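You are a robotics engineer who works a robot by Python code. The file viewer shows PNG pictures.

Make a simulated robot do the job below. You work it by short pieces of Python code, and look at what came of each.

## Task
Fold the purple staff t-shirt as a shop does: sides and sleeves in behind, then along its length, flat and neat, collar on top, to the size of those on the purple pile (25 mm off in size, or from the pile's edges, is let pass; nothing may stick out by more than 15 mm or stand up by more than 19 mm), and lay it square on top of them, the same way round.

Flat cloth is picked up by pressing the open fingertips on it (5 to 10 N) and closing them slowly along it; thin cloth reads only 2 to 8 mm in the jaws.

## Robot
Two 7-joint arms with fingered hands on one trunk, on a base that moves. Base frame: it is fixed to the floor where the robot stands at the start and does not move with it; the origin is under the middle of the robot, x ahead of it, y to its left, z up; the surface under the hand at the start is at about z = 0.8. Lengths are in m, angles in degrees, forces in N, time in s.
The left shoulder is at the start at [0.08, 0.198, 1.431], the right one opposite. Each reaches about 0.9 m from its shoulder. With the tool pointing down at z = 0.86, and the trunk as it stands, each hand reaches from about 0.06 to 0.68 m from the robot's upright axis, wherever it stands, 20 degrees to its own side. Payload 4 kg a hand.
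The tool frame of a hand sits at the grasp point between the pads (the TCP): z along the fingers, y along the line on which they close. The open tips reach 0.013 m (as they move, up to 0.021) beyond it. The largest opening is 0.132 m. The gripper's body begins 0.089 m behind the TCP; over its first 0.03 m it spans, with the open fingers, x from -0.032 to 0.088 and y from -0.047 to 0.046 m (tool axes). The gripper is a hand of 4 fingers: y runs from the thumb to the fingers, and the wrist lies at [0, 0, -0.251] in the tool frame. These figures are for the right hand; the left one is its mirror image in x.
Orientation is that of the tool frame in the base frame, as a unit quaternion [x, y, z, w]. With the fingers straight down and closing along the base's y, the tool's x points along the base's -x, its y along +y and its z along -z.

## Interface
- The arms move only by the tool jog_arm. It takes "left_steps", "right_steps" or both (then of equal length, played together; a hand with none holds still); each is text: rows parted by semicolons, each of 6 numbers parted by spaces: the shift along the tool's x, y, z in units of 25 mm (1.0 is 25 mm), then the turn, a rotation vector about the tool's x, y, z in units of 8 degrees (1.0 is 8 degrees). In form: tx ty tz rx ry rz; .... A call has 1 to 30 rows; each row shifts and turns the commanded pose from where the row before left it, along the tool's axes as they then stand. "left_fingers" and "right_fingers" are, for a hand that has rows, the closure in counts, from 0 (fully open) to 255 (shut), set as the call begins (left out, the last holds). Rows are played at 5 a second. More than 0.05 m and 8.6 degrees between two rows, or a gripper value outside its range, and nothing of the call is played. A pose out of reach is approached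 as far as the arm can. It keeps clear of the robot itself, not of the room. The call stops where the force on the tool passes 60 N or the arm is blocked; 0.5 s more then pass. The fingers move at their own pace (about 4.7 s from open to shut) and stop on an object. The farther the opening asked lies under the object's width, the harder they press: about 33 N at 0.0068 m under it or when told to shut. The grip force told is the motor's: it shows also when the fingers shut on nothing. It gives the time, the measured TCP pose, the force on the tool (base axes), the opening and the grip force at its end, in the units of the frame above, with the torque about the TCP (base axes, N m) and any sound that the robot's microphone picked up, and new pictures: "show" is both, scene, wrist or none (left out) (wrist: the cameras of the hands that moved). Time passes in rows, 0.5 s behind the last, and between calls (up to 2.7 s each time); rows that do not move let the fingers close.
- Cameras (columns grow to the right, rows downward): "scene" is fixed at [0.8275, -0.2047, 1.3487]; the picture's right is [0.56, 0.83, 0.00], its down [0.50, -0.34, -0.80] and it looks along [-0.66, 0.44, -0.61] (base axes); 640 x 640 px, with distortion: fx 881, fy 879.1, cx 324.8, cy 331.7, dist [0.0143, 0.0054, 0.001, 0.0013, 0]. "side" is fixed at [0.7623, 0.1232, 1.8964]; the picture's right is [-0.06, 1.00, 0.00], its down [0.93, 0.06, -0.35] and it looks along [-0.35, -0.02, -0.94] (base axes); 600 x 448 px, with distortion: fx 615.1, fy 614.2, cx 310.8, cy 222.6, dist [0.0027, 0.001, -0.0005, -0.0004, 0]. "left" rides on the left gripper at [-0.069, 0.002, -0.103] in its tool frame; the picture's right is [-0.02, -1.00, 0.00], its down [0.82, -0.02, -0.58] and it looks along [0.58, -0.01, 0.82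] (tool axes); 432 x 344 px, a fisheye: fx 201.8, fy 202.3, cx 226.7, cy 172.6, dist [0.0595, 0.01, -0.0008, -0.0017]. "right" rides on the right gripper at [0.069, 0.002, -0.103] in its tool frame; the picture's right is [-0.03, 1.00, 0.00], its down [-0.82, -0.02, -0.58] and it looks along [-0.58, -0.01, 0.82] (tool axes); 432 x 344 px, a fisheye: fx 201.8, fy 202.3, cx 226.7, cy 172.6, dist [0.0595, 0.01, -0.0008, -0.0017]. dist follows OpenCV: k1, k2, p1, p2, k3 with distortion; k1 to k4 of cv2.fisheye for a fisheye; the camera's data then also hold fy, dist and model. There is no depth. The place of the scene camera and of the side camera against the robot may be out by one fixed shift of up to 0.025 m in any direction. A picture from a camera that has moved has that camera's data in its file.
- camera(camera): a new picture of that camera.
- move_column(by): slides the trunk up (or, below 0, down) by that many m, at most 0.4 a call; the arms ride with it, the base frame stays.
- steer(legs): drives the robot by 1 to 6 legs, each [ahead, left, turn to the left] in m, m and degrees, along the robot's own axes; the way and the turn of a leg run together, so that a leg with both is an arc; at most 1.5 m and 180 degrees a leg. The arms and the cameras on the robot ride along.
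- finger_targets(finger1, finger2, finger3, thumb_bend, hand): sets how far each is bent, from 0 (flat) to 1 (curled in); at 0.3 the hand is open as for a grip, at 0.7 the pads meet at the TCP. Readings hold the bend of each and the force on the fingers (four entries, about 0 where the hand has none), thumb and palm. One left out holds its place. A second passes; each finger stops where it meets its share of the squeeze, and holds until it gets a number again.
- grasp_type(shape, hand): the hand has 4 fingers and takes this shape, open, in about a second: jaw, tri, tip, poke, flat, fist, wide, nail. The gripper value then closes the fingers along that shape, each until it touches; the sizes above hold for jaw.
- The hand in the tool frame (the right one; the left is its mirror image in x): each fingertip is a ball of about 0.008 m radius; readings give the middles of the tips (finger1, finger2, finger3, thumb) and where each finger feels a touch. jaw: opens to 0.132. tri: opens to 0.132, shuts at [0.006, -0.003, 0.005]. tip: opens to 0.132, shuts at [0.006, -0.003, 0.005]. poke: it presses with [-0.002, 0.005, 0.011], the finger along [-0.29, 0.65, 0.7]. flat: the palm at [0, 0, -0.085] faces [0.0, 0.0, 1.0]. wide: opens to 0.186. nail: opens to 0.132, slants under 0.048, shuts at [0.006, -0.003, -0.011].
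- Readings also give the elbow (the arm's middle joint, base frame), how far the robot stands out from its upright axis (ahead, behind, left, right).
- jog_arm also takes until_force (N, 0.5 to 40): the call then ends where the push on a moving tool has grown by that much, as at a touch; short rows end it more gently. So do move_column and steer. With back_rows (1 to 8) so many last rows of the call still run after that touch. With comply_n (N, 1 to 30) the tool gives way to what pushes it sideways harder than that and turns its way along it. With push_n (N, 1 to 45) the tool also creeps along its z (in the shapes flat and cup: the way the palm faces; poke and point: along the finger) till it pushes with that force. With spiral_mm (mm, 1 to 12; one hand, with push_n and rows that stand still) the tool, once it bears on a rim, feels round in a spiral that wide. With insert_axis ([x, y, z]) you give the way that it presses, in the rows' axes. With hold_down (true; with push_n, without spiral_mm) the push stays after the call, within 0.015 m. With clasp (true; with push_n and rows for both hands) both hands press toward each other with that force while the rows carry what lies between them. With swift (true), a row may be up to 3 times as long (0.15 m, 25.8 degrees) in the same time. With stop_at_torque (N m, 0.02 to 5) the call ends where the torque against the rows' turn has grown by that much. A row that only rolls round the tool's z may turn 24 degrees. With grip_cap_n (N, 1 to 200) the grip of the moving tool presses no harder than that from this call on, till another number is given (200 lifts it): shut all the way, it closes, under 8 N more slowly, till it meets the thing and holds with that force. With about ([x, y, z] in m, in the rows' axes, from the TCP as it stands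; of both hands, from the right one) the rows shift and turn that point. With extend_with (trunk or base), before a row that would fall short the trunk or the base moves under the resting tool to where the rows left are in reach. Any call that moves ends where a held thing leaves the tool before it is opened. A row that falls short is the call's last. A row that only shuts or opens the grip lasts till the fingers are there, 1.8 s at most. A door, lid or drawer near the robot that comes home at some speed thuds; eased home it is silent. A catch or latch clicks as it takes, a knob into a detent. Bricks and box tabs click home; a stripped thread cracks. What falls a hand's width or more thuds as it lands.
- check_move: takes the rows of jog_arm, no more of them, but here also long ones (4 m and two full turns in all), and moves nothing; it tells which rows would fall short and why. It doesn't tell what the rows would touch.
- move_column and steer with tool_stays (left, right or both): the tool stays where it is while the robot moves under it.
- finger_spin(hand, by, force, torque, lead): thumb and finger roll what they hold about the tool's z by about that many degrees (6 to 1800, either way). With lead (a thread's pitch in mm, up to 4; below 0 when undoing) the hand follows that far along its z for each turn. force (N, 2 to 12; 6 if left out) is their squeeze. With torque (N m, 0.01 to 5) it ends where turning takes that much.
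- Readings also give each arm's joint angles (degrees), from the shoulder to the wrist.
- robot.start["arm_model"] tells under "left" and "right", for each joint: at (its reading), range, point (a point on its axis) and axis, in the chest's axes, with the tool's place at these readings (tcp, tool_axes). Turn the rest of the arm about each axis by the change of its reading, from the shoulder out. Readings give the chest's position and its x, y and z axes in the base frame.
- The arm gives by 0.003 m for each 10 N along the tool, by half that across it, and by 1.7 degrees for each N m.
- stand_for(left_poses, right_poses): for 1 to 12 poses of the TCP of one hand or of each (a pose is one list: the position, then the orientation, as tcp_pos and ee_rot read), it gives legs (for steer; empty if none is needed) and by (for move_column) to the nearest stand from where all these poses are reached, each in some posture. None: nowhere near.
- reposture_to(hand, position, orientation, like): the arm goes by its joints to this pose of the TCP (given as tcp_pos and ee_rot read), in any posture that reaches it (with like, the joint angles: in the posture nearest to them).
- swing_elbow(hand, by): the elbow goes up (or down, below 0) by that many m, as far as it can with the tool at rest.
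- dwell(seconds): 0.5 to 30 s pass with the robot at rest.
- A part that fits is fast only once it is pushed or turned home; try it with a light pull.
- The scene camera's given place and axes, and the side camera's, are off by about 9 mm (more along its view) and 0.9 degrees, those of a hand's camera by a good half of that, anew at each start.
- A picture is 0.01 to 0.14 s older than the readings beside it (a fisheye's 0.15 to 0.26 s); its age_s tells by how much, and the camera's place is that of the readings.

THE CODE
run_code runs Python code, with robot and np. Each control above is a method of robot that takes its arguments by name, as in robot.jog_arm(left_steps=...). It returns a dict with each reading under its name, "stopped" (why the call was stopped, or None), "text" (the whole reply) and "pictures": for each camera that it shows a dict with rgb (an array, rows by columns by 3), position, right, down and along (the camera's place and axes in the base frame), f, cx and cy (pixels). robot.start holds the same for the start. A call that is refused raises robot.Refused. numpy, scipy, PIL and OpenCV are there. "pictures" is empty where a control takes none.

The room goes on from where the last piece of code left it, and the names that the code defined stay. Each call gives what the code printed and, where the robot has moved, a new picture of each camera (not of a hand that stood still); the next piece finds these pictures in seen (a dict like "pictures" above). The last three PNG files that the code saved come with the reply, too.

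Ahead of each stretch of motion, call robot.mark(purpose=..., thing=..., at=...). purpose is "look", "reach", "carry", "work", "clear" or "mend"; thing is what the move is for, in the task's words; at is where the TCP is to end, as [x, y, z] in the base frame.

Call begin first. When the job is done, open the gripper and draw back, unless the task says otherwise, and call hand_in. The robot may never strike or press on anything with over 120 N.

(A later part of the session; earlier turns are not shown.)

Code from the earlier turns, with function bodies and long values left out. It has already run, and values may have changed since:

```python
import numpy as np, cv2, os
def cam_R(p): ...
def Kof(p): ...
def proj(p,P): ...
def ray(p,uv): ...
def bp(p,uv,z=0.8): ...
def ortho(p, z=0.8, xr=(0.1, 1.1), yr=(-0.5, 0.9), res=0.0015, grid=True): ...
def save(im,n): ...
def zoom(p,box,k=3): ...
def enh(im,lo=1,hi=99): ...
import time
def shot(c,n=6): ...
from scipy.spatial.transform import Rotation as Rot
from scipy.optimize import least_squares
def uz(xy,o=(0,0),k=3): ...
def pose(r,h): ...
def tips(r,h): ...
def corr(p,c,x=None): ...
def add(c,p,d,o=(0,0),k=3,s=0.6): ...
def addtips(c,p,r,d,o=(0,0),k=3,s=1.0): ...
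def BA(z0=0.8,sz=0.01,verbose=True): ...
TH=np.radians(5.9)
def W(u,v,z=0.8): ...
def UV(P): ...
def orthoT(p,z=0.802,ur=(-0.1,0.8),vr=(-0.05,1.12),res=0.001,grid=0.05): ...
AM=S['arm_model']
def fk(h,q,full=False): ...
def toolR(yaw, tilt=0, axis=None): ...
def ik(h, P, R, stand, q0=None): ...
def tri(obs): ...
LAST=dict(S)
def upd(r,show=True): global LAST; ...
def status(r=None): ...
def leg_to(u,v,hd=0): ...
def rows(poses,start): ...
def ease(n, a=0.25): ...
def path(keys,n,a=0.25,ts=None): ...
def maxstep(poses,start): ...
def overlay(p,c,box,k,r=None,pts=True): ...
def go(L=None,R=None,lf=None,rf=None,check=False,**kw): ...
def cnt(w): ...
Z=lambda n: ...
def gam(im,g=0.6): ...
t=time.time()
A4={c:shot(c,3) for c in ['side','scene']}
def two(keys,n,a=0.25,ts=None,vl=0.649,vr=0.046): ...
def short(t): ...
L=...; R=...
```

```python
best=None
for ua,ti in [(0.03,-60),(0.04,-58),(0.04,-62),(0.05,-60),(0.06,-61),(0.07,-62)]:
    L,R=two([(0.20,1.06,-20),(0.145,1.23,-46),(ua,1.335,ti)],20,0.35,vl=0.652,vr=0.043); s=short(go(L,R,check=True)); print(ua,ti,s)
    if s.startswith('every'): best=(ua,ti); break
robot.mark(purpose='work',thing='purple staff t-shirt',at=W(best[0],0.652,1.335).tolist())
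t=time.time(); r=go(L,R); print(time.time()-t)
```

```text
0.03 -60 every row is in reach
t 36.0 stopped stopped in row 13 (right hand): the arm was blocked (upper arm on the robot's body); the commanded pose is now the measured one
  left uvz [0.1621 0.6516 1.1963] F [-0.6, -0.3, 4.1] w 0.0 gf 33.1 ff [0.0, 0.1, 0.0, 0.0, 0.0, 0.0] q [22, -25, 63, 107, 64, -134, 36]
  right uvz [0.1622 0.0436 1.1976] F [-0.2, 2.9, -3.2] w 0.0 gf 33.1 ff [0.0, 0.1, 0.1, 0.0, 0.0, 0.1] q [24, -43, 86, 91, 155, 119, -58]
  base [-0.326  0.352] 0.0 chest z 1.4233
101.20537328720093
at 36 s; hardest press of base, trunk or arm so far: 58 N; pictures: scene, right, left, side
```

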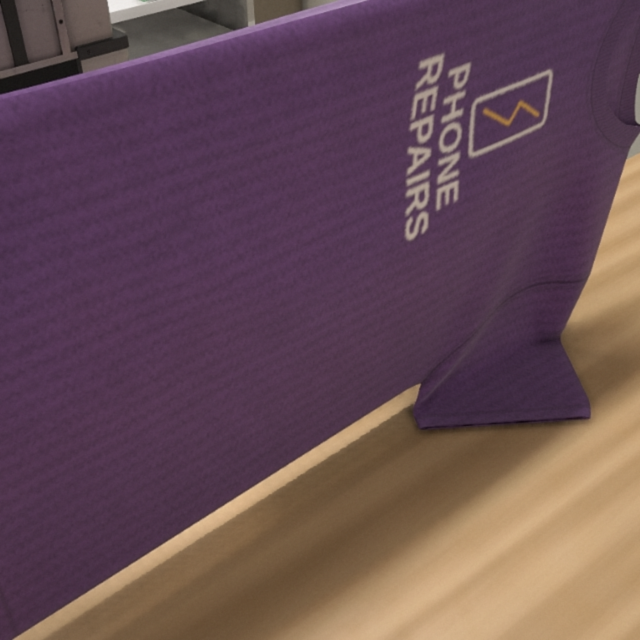

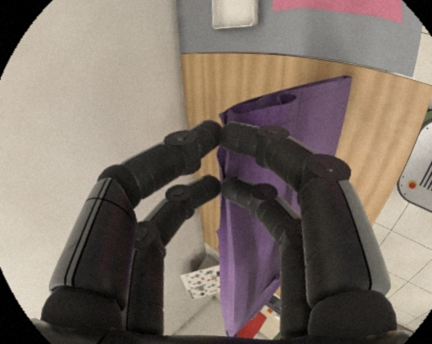

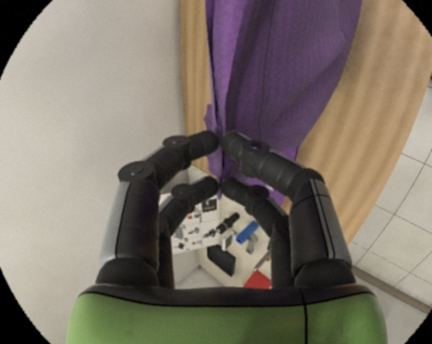

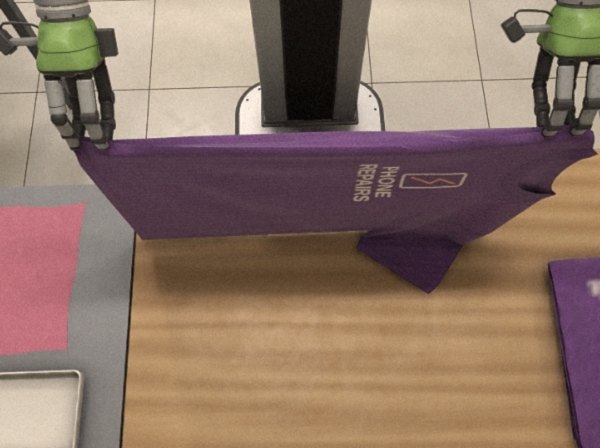

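```python
print(r['text'])
def j3pt(h,q):
    p=fk(h,q,True)[2][2]; return p
def ikq2(h,P,R,stand,q2,q0):
    c=W(stand[0],stand[1],stand[3]); Rc=Rot.from_euler('z',np.degrees(TH)+stand[2],degrees=True)
    Pc=Rc.inv().apply(P-c); Rt=(Rc.inv()*R).as_matrix(); rg=np.array(AM[h]['range']); idx=[0,2,3,4,5,6]
    def full(x): q=np.zeros(7); q[idx]=x; q[1]=q2; return q
    def f(x):
        p,r=fk(h,full(x)); return np.r_[(p-Pc)*1000,np.degrees(Rot.from_matrix(r@Rt.T).as_rotvec())*3]
    x0=np.clip(np.array(q0,float)[idx],rg[idx,0]+.1,rg[idx,1]-.1)
    s=least_squares(f,x0,bounds=(rg[idx,0],rg[idx,1]),max_nfev=30); return full(s.x),np.linalg.norm(s.fun)
stand=(-0.326,0.352,0,1.425)
for h,v,yaw in(('right',0.043,90),('left',0.652,-90)):
    for u,z,ti in[(0.162,1.197,-41),(0.2,1.27,-45),(0.22,1.335,-50),(0.22,1.335,-60),(0.28,1.335,-55)]:
        out=[]
        for q2 in(-45,-30,-15,0,15,30):
            q,e=ikq2(h,W(u,v,z),toolR(yaw,ti),stand,q2,LAST[h+'_joint angles'])
            if e<3: out.append(np.round(q).astype(int).tolist())
        print(h,u,z,ti,out)
print('j3 now',j3pt('right',LAST['right_joint angles']),j3pt('left',LAST['left_joint angles']))
```

```text
clock: 36.0
left_tcp_pos: [0.3259, 0.4056, 1.1963]
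left_ee_rot: [0.629, 0.697, 0.257, 0.229]
left_force: [-0.6, -0.3, 4.1]
left_wrist_torque: [0.0, 0.57, -0.15]
left_grip_width: 0.0
left_grasp_force: 33.1
left_shape: jaw
left_bend: [0.67, 0.68, 0.72, 0.7]
left_finger forces: [0.0, 0.1, 0.0, 0.0, 0.0, 0.0]
left_fingertips: [[-0.0176, 0.013, 0.0051], [0.0175, 0.0122, 0.0056], [0.0182, -0.0031, 0.0048], [-0.0192, -0.0038, 0.004]]
left_joint angles: [22.3, -25.4, 63.2, 106.6, 64.3, -134.0, 36.2]
left_elbow: [-0.019, 0.29, 1.161]
right_tcp_pos: [0.3885, -0.1992, 1.1976]
right_ee_rot: [0.698, -0.628, 0.231, -0.255]
right_force: [-0.2, 2.9, -3.2]
right_wrist_torque: [-0.51, -0.18, 0.15]
right_grip_width: 0.0
right_grasp_force: 33.1
right_shape: jaw
right_bend: [0.71, 0.71, 0.69, 0.7]
right_finger forces: [0.0, 0.1, 0.1, 0.0, 0.0, 0.1]
right_fingertips: [[0.0185, 0.0067, 0.0026], [-0.0177, 0.006, 0.0041], [-0.0177, -0.0092, 0.0065], [0.0193, -0.0062, 0.0046]]
right_joint angles: [24.2, -43.1, 86.5, 90.8, 155.3, 118.6, -57.5]
right_elbow: [-0.006, -0.139, 1.203]
left joints allow a turn about the tool's z of: [230.0, -110.0]
right joints allow a turn about the tool's z of: [250.0, 0.0]
the right upper arm leant on something, up to 60 N
trunk travel left (down, up): [-0.833, 0.007]
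robot x, y, heading: [-0.1292, 0.0578, 5.9]
stands out: [0.52, 0.28, 0.36, 0.4]
chest position: [-0.1296, 0.0576, 1.4233]
chest axes: [[0.9947, 0.1029, -0.0009], [-0.1029, 0.9947, -0.0001], [0.0009, 0.0002, 1.0]]
hardest press of base, trunk or arm so far: 58 N
stops so far: 1
stopped in row 13 (right hand): the arm was blocked (upper arm on the robot's body); the commanded pose is now the measured one
right 0.162 1.197 -41 [[24, -45, 87, 91, 157, 116, -56], [24, -30, 69, 103, 150, 128, -61], [24, -15, 49, 115, 141, 142, -68], [24, 0, 27, 128, 130, 157, -79]]
right 0.2 1.27 -45 [[22, -30, 90, 83, 152, 124, -57], [22, -15, 70, 97, 144, 139, -64], [22, 0, 49, 110, 131, 156, -75]]
right 0.22 1.335 -50 [[22, -15, 85, 83, 149, 132, -59], [22, 0, 65, 97, 137, 149, -68]]
right 0.22 1.335 -60 [[23, -30, 89, 89, 164, 110, -48], [24, -15, 70, 100, 160, 121, -51], [24, 0, 50, 113, 153, 133, -56], [24, 15, 29, 127, 145, 144, -61], [24, 30, 4, 141, 138, 153, -67]]
right 0.28 1.335 -55 [[19, -15, 91, 67, 160, 109, -46], [19, 0, 67, 86, 153, 123, -51], [19, 15, 42, 103, 146, 135, -57], [19, 30, 17, 119, 138, 146, -63]]
left 0.162 1.197 -41 [[23, -45, 86, 92, 54, -116, 22], [23, -30, 68, 104, 61, -129, 32], [23, -15, 48, 116, 71, -142, 43], [23, 0, 26, 129, 85, -157, 58]]
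left 0.2 1.27 -45 [[21, -30, 89, 85, 59, -125, 31], [21, -15, 69, 98, 69, -139, 43], [21, 0, 49, 111, 84, -157, 60]]
left 0.22 1.335 -50 [[21, -15, 85, 84, 65, -133, 40], [21, 0, 64, 98, 79, -150, 55]]
left 0.22 1.335 -60 [[22, -30, 88, 90, 55, -109, 24], [22, -15, 70, 102, 61, -121, 33], [22, 0, 50, 114, 69, -133, 43], [22, 15, 28, 127, 78, -145, 54], [22, 30, 4, 141, 87, -155, 64]]
left 0.28 1.335 -55 [[18, -15, 90, 69, 50, -110, 25], [18, 0, 66, 87, 58, -123, 35], [18, 15, 42, 104, 66, -136, 45], [18, 30, 17, 120, 75, -147, 55]]
j3 now [-0.02573229 -0.15087061 -0.1225898 ] [ 0.01224155  0.16991668 -0.15148642]
at 36 s; hardest press of base, trunk or arm so far: 58 N; pictures: none, as the robot has not moved
```

```python
robot.mark(purpose='mend',thing='purple staff t-shirt',at=LAST['right_tcp_pos'])
t=time.time(); r=upd(robot.swing_elbow(hand='right',by=-0.05)); print([l for l in r['text'].split('\n') if 'lean' in l or 'elbow' in l], time.time()-t)
robot.mark(purpose='work',thing='purple staff t-shirt',at=W(-0.06,0.652,1.197).tolist())
r=upd(robot.steer(legs=[[-0.22,0,0]])); print([l for l in r['text'].split('\n') if 'lean' in l or 'bump' in l],time.time()-t)
```

```text
t 37.7 stopped None
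  left uvz [0.1625 0.6511 1.1961] F [-2.8, -0.9, 2.3] w 0.0 gf 32.6 ff [0.0, 0.0, 0.1, 0.0, 0.0, 0.1] q [22, -25, 64, 106, 65, -135, 37]
  right uvz [0.163  0.0432 1.1965] F [-1.4, 2.1, -2.8] w 0.0 gf 32.5 ff [0.0, 0.0, 0.1, 0.0, 0.1, 0.1] q [24, -40, 84, 92, 154, 121, -58]
  base [-0.326  0.352] 0.0 chest z 1.4207
['left_elbow: [-0.017, 0.291, 1.161]', 'right_elbow: [0.0, -0.141, 1.196]'] 17.851047039031982
t 40.8 stopped None
  left uvz [-0.0577  0.6506  1.1969] F [0.1, -1.8, 2.3] w 0.0 gf 33.1 ff [0.0, 0.0, 0.1, 0.0, 0.0, 0.0] q [22, -25, 65, 106, 65, -136, 37]
  right uvz [-0.0585  0.0422  1.1975] F [-1.7, 1.2, -2.5] w 0.0 gf 33.0 ff [0.0, 0.0, 0.0, 0.0, 0.0, 0.1] q [24, -39, 83, 93, 153, 123, -59]
  base [-0.55   0.353] -0.1 chest z 1.4186
[] 54.22411584854126
at 41 s; hardest press of base, trunk or arm so far: 58 N; pictures: scene, right, left, side
```

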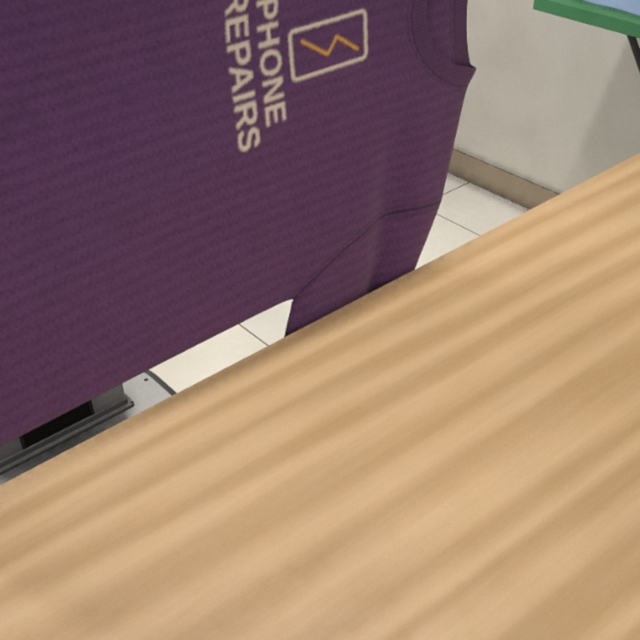

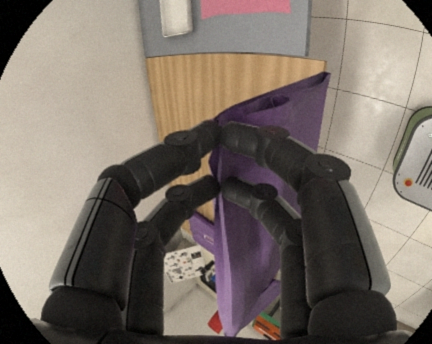

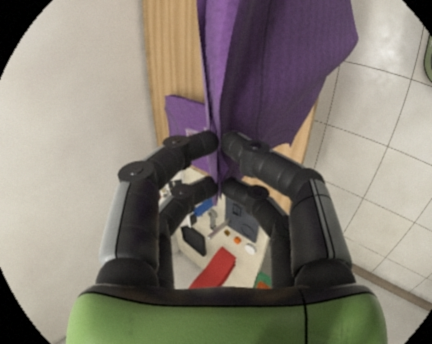

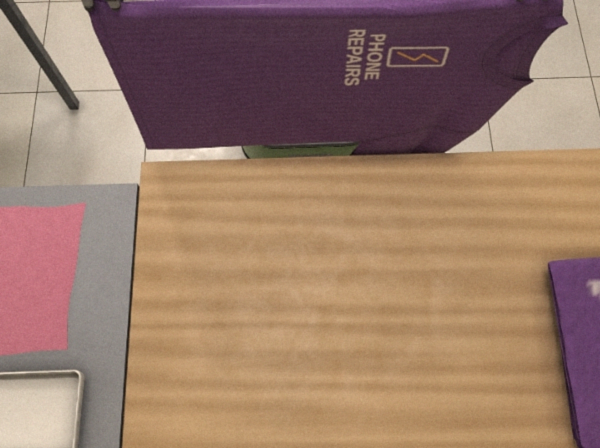

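```python
save(np.hstack([gam(zoom(seen['left'],(170,0,370,230),4),0.7),gam(zoom(seen['right'],(180,60,340,344),4)[216:],0.7)]),'a.png')
def sim(h,poses,stand,q=None,pr=True):
    q=np.array(LAST[h+'_joint angles'] if q is None else q,float); out=[]
    for P,R_ in poses:
        q,ep,er=ik(h,P,R_,stand,q); out.append((q,ep,er))
    if pr:
        for i in sorted(set([0,len(out)//3,2*len(out)//3,len(out)-1])): print('  ',h,i,np.round(out[i][0]).astype(int).tolist(),round(out[i][1],1),round(out[i][2],1),j3pt(h,out[i][0]).round(3))
    return q
for cz in(1.27,1.32):
    print(cz)
    for h,v,yaw in(('right',0.053,90),('left',0.662,-90)):
        ps=path([(W(-0.058,v,1.197-(1.419-cz)),toolR(yaw,-41)),(W(0.0,v,0.88),toolR(yaw,0))],8)
        q=sim(h,ps,(-0.55,0.353,0,cz))
        sim(h,[(W(0.515,v,0.83),toolR(yaw,15))],(-0.08,0.353,0,cz),q)
```

```text
1.27
   right 0 [21, -38, 82, 91, 151, 122, -57] 0.0 0.0 [-0.017 -0.16  -0.132]
   right 2 [18, -30, 83, 74, 142, 128, -60] 0.0 0.0 [-0.    -0.173 -0.146]
   right 5 [14, -9, 76, 47, 132, 134, -63] 0.0 0.0 [ 0.054 -0.192 -0.166]
   right 7 [12, 3, 68, 36, 130, 135, -63] 0.0 0.0 [ 0.087 -0.2   -0.168]
   right 0 [10, 44, 25, 18, 132, 127, -56] 0.0 0.0 [ 0.195 -0.218 -0.12 ]
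   left 0 [23, -23, 64, 102, 65, -135, 36] 0.0 0.0 [ 0.018  0.171 -0.154]
   left 2 [19, -17, 64, 88, 64, -142, 41] 0.0 0.0 [ 0.033  0.181 -0.16 ]
   left 5 [15, -1, 58, 64, 62, -147, 46] 0.0 0.0 [ 0.076  0.196 -0.168]
   left 7 [13, 9, 50, 53, 59, -147, 46] 0.0 0.0 [ 0.104  0.203 -0.166]
   left 0 [11, 46, 15, 29, 46, -133, 38] 0.0 0.0 [ 0.198  0.22  -0.116]
1.32
   right 0 [21, -38, 82, 92, 151, 122, -57] 0.0 0.0 [-0.017 -0.16  -0.132]
   right 2 [18, -30, 80, 76, 144, 125, -58] 0.0 0.0 [-0.001 -0.172 -0.145]
   right 5 [14, -9, 69, 49, 136, 128, -58] 0.0 0.0 [ 0.053 -0.192 -0.166]
   right 7 [12, 3, 59, 38, 135, 126, -57] 0.0 0.0 [ 0.089 -0.2   -0.167]
   right 0 [10, 53, 8, 18, 140, 115, -48] 0.0 0.0 [ 0.211 -0.221 -0.101]
   left 0 [23, -23, 63, 103, 65, -135, 36] 0.0 0.0 [ 0.018  0.171 -0.154]
   left 2 [19, -17, 60, 90, 62, -138, 38] 0.0 0.0 [ 0.033  0.181 -0.161]
   left 5 [15, 0, 49, 67, 56, -139, 39] 0.0 0.0 [ 0.078  0.197 -0.168]
   left 7 [13, 10, 40, 57, 51, -137, 38] 0.0 0.0 [ 0.108  0.204 -0.165]
   left 0 [11, 55, 1, 24, 36, -117, 28] 0.0 0.0 [ 0.214  0.223 -0.096]
at 41 s; hardest press of base, trunk or arm so far: 58 N; pictures: a.png
```

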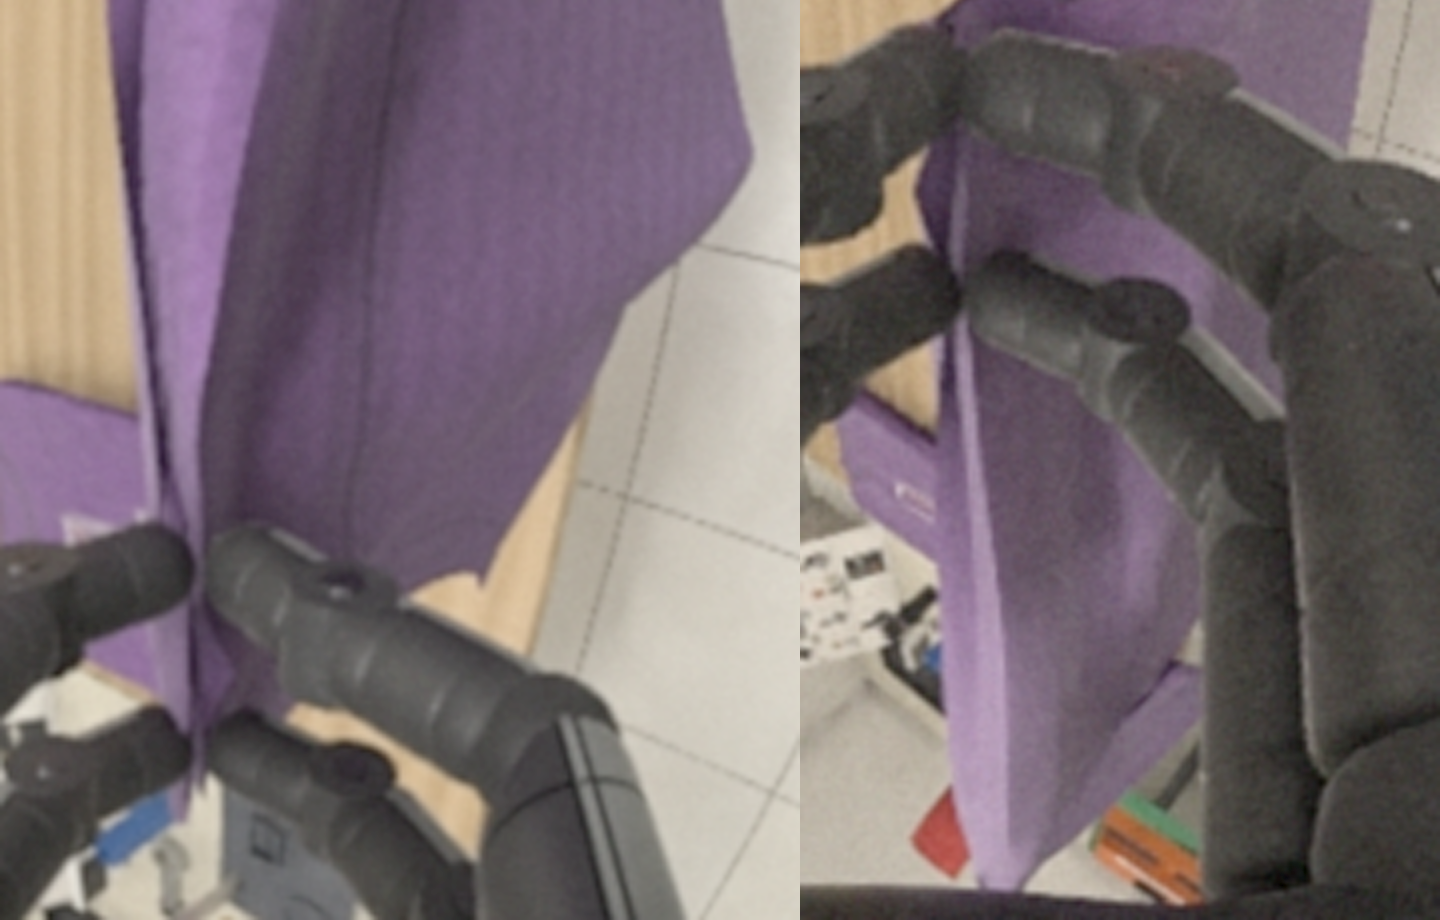

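```python
robot.mark(purpose='work',thing='purple staff t-shirt',at=W(0.51,0.661,0.83).tolist())
L,R=two([(-0.02,1.13,-30),(0.01,0.975,0)],12,0.3,vl=0.661,vr=0.052)
print(maxstep(L,pose(LAST,'left')),short(go(L,R,check=True)))
t=time.time(); r=go(L,R); print(time.time()-t)
if r['stopped'] is None:
    r=upd(robot.move_column(by=-0.10)); print(time.time()-t)
```

```text
(np.float64(0.025443604278226187), np.float64(4.759047109957585)) every row is in reach
t 43.8 stopped None
  left uvz [0.0116 0.6599 0.9734] F [-2.3, -1.0, 0.7] w 0.0 gf 33.0 ff [0.0, 0.0, 0.0, 0.1, 0.1, 0.0] q [13, 11, 40, 55, 49, -134, 36]
  right uvz [0.012  0.0532 0.974 ] F [0.0, 2.6, 1.7] w 0.0 gf 33.2 ff [0.1, 0.0, 0.0, 0.1, 0.0, 0.1] q [12, 4, 60, 35, 137, 123, -55]
  base [-0.55   0.353] -0.1 chest z 1.4235
47.842113733291626
t 45.6 stopped None
  left uvz [0.0116 0.6605 0.874 ] F [0.9, -1.1, -1.1] w 0.0 gf 33.1 ff [0.0, 0.1, 0.1, 0.0, 0.1, 0.1] q [13, 12, 38, 56, 49, -133, 36]
  right uvz [0.0116 0.0525 0.8751] F [1.0, 2.0, 0.1] w 0.0 gf 32.9 ff [0.0, 0.0, 0.1, 0.0, 0.0, 0.1] q [12, 5, 58, 37, 137, 123, -55]
  base [-0.55   0.353] -0.1 chest z 1.3276
74.93675661087036
at 46 s; hardest press of base, trunk or arm so far: 58 N; pictures: scene, right, left, side
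```

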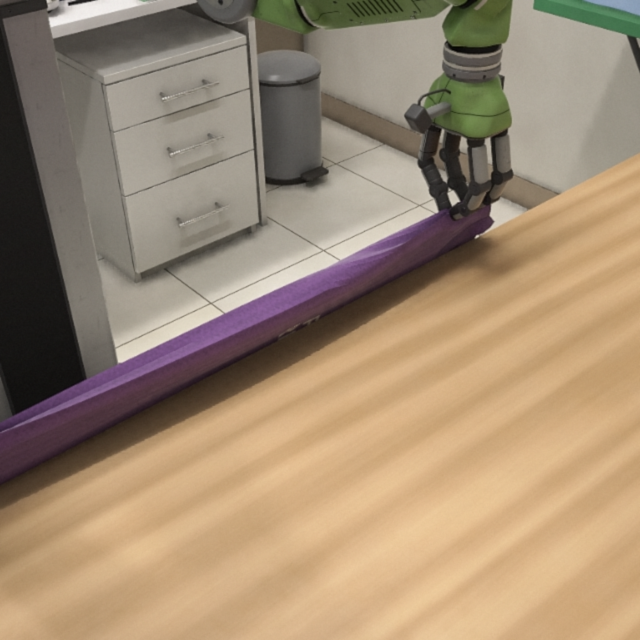

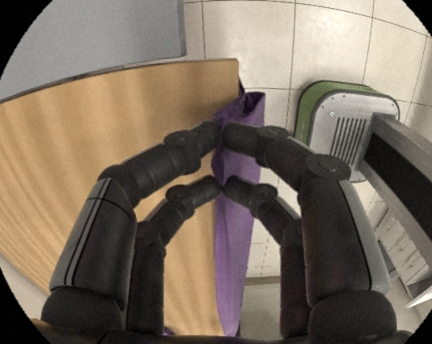

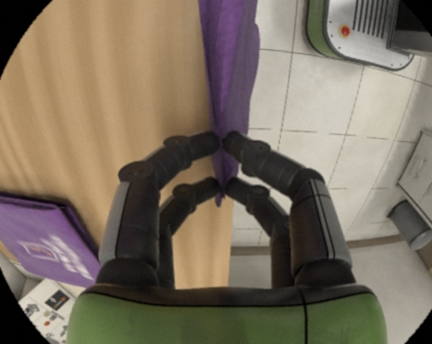

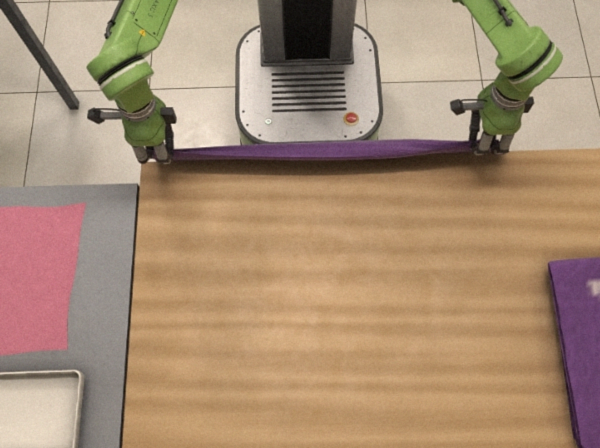

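```python
t=time.time(); r=upd(robot.steer(legs=[leg_to(-0.10,0.353)])); print(time.time()-t)
def view(n=3,cams=('side','scene')):
    return {c:shot(c,n) for c in cams}
A=view(3,('side',))
save(gam(orthoT(corr(A['side'],'side'),ur=(-0.08,0.6),vr=(-0.05,0.85),res=0.0007),0.8),'a.png')
```

```text
t 51.9 stopped None
  left uvz [0.4617 0.6595 0.8749] F [0.2, -0.2, -0.2] w 0.0 gf 33.0 ff [0.1, 0.0, 0.0, 0.1, 0.1, 0.0] q [13, 11, 38, 56, 49, -134, 36]
  right uvz [0.4621 0.0518 0.8752] F [0.0, 2.1, 0.0] w 0.0 gf 32.8 ff [0.0, 0.0, 0.0, 0.0, 0.0, 0.0] q [12, 5, 58, 37, 137, 123, -55]
  base [-0.095  0.352] 0.0 chest z 1.3276
108.49965500831604
at 52 s; hardest press of base, trunk or arm so far: 58 N; pictures: scene, right, left, side, a.png
```

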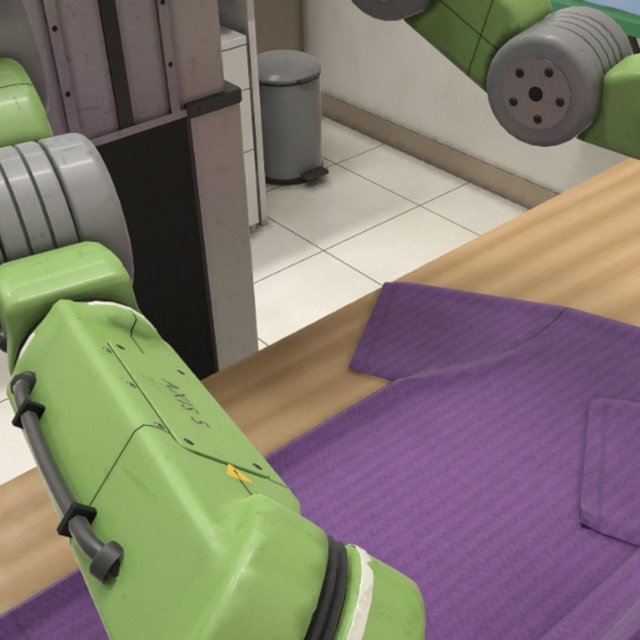

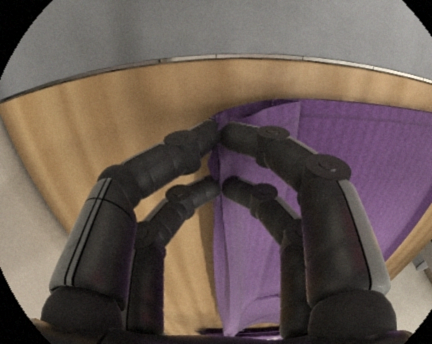

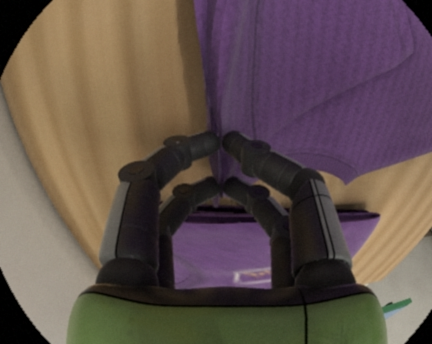

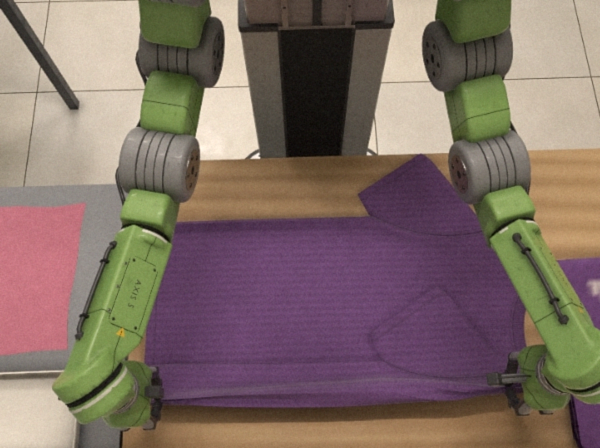

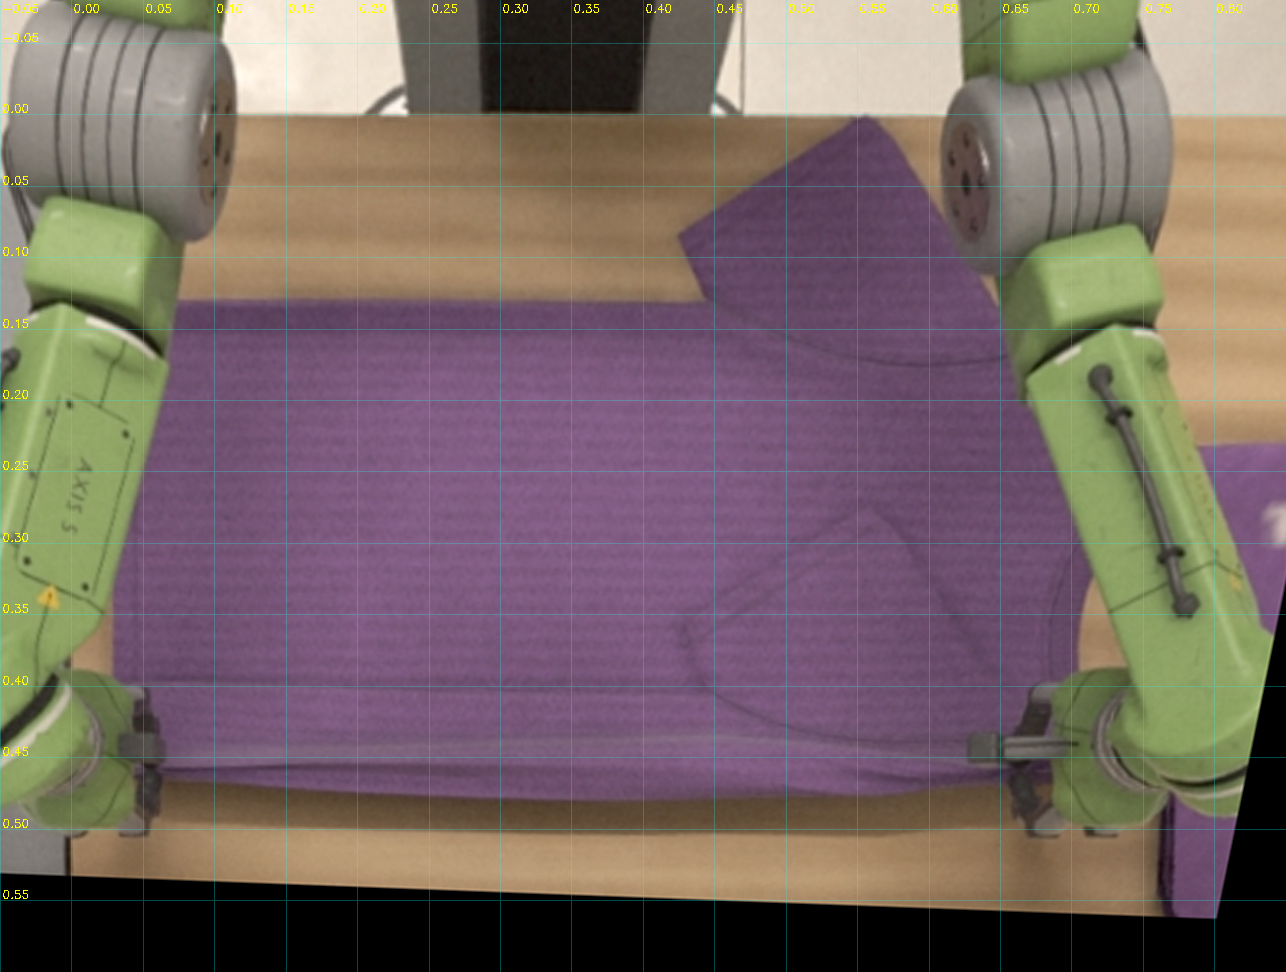

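```python
robot.mark(purpose='work',thing='purple staff t-shirt',at=W(0.498,0.660,0.823).tolist())
L,R=two([(0.484,0.848,6),(0.498,0.823,11)],7,0.35,vl=0.660,vr=0.052)
s=short(go(L,R,check=True)); print(s)
if s.startswith('every'):
    t=time.time(); r=go(L,R,show='both'); print(time.time()-t)
    B=r['pictures']
    save(np.hstack([gam(zoom(B['left'],(150,0,350,240),4),0.7),gam(zoom(B['right'],(150,90,350,330),4),0.7)]),'a.png')
    robot.mark(purpose='clear',thing='purple staff t-shirt',at=W(0.47,0.660,0.93).tolist())
    zs=[(0.498,0.823,11),(0.498,0.8235,11),(0.499,0.825,11),(0.500,0.828,11),(0.501,0.832,11),(0.502,0.838,10),(0.503,0.847,9),(0.502,0.860,8),(0.498,0.878,6),(0.492,0.897,4),(0.484,0.915,2),(0.475,0.928,0)]
    L=[(W(u,0.660,z),toolR(-90,ti)) for u,z,ti in zs]; R=[(W(u,0.052,z),toolR(90,ti)) for u,z,ti in zs]
    r=go(L,R,lf=cnt(0.04),rf=cnt(0.04)); print(time.time()-t)
```

```text
every row is in reach
t 53.8 stopped None
  left uvz [0.4992 0.6597 0.8225] F [0.2, -1.0, 0.1] w 0.0 gf 33.4 ff [0.1, 0.0, 0.1, 0.0, 0.0, 0.0] q [11, 41, 13, 31, 38, -118, 28]
  right uvz [0.4998 0.0521 0.8235] F [-0.2, 1.7, 3.2] w 0.0 gf 32.7 ff [0.0, 0.0, 0.0, 0.1, 0.0, 0.1] q [10, 40, 23, 17, 142, 112, -47]
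  base [-0.095  0.352] 0.0 chest z 1.3277
30.869784355163574
t 56.8 stopped None
  left uvz [0.475  0.6603 0.928 ] F [-0.1, 1.7, 0.1] w 0.0417 gf 0.1 ff [0.0, 0.0, 0.1, 0.1, 0.0, 0.0] q [13, 12, 48, 49, 55, -141, 42]
  right uvz [0.4742 0.0518 0.9265] F [0.5, 0.5, 0.1] w 0.0408 gf 0.1 ff [0.0, 0.1, 0.1, 0.0, 0.0, 0.0] q [12, 7, 64, 33, 133, 130, -59]
  base [-0.095  0.352] 0.0 chest z 1.3276
49.57607436180115
at 57 s; hardest press of base, trunk or arm so far: 58 N; pictures: scene, right, left, side, a.png
```

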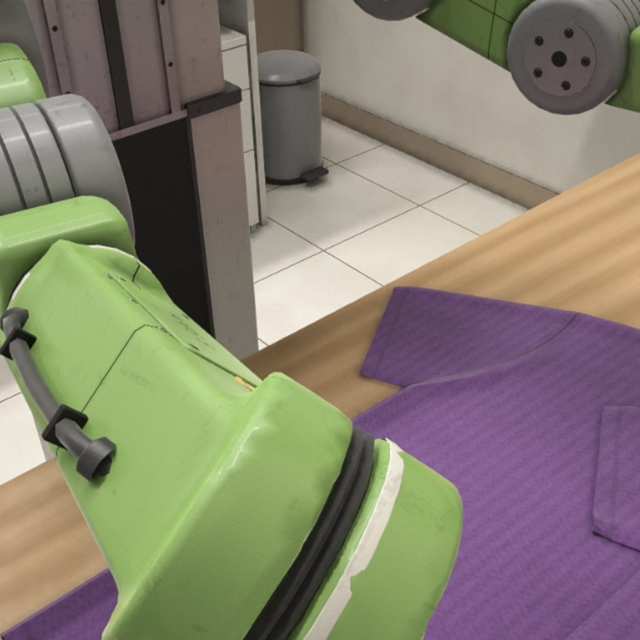

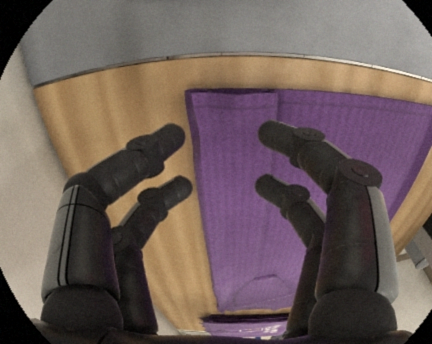

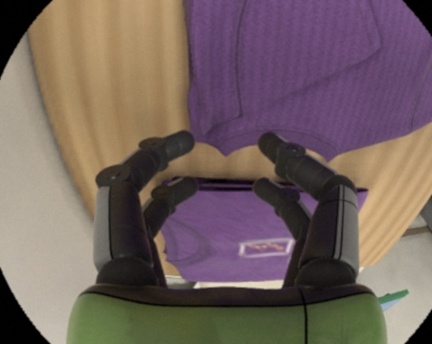

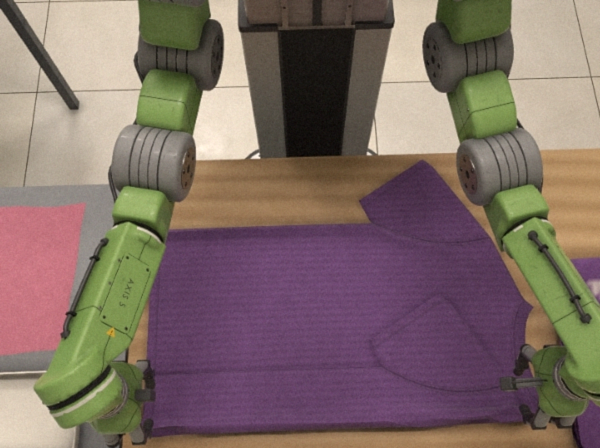

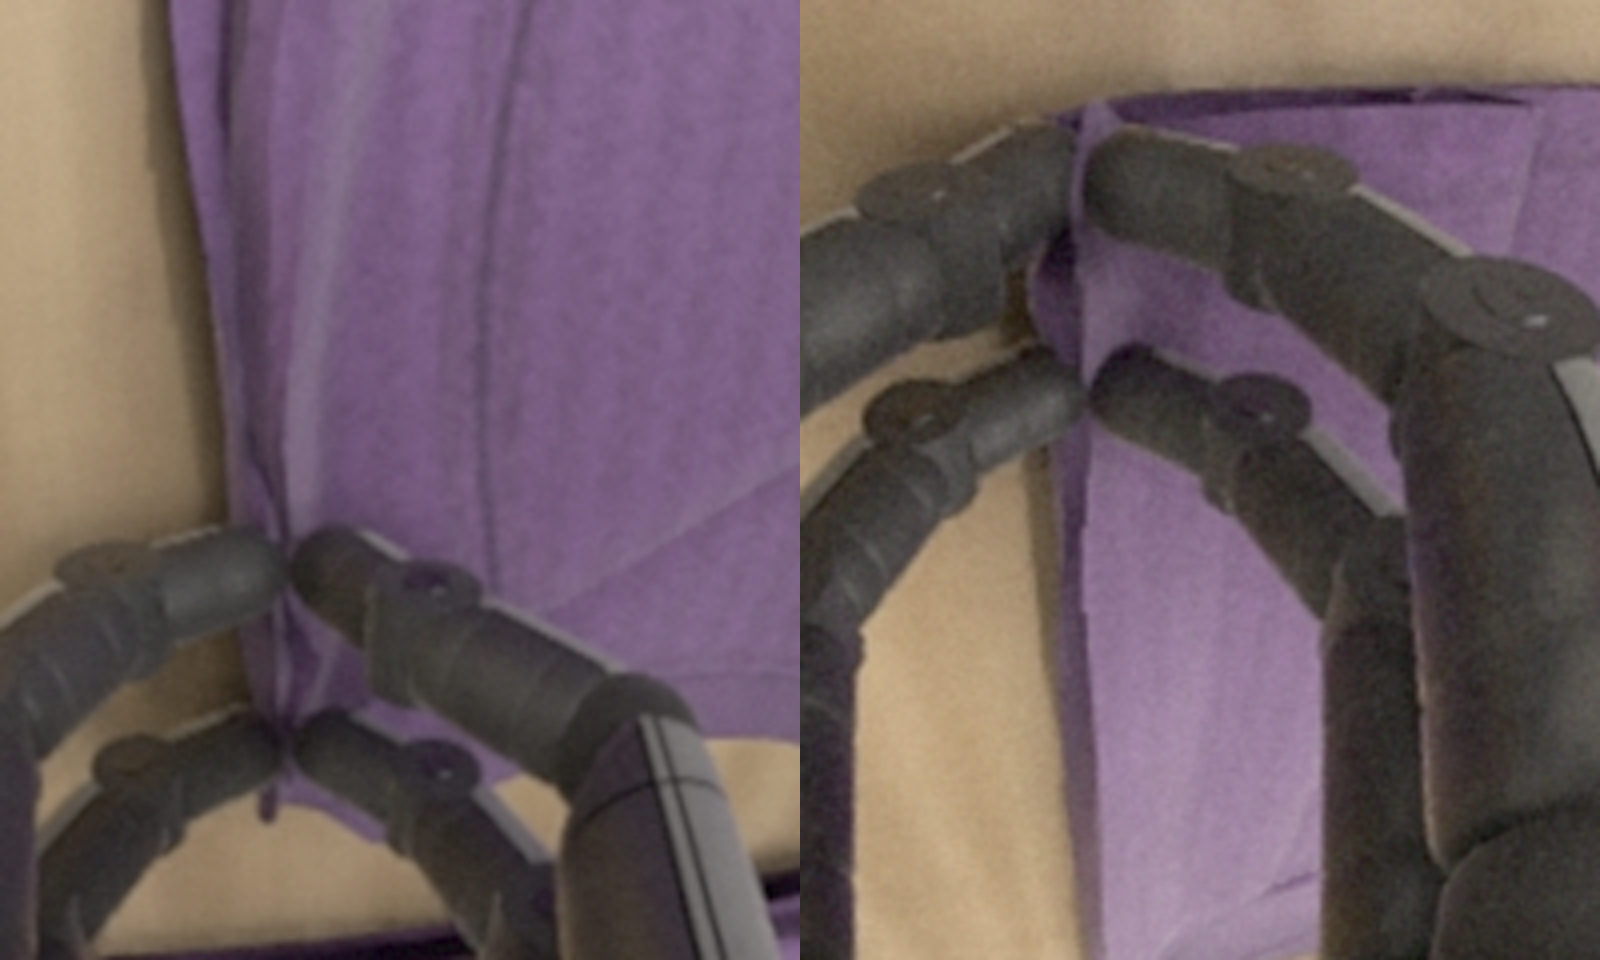

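```python
A5=view(4,('side','left','right','scene'))
save(gam(orthoT(corr(A5['side'],'side'),ur=(-0.03,0.6),vr=(-0.05,0.85),res=0.0007),0.8),'a.png')
save(np.hstack([gam(orthoT(corr(A5['right'],'right'),ur=(0.1,0.6),vr=(-0.02,0.3),res=0.0005),0.8),gam(orthoT(corr(A5['left'],'left'),ur=(0.1,0.6),vr=(0.5,0.8),res=0.0005),0.8)]),'b.png')
save(gam(zoom(A5['left'],(120,0,432,300),4),0.8),'c.png')
```

```text
at 57 s; hardest press of base, trunk or arm so far: 58 N; pictures: a.png, b.png, c.png
```

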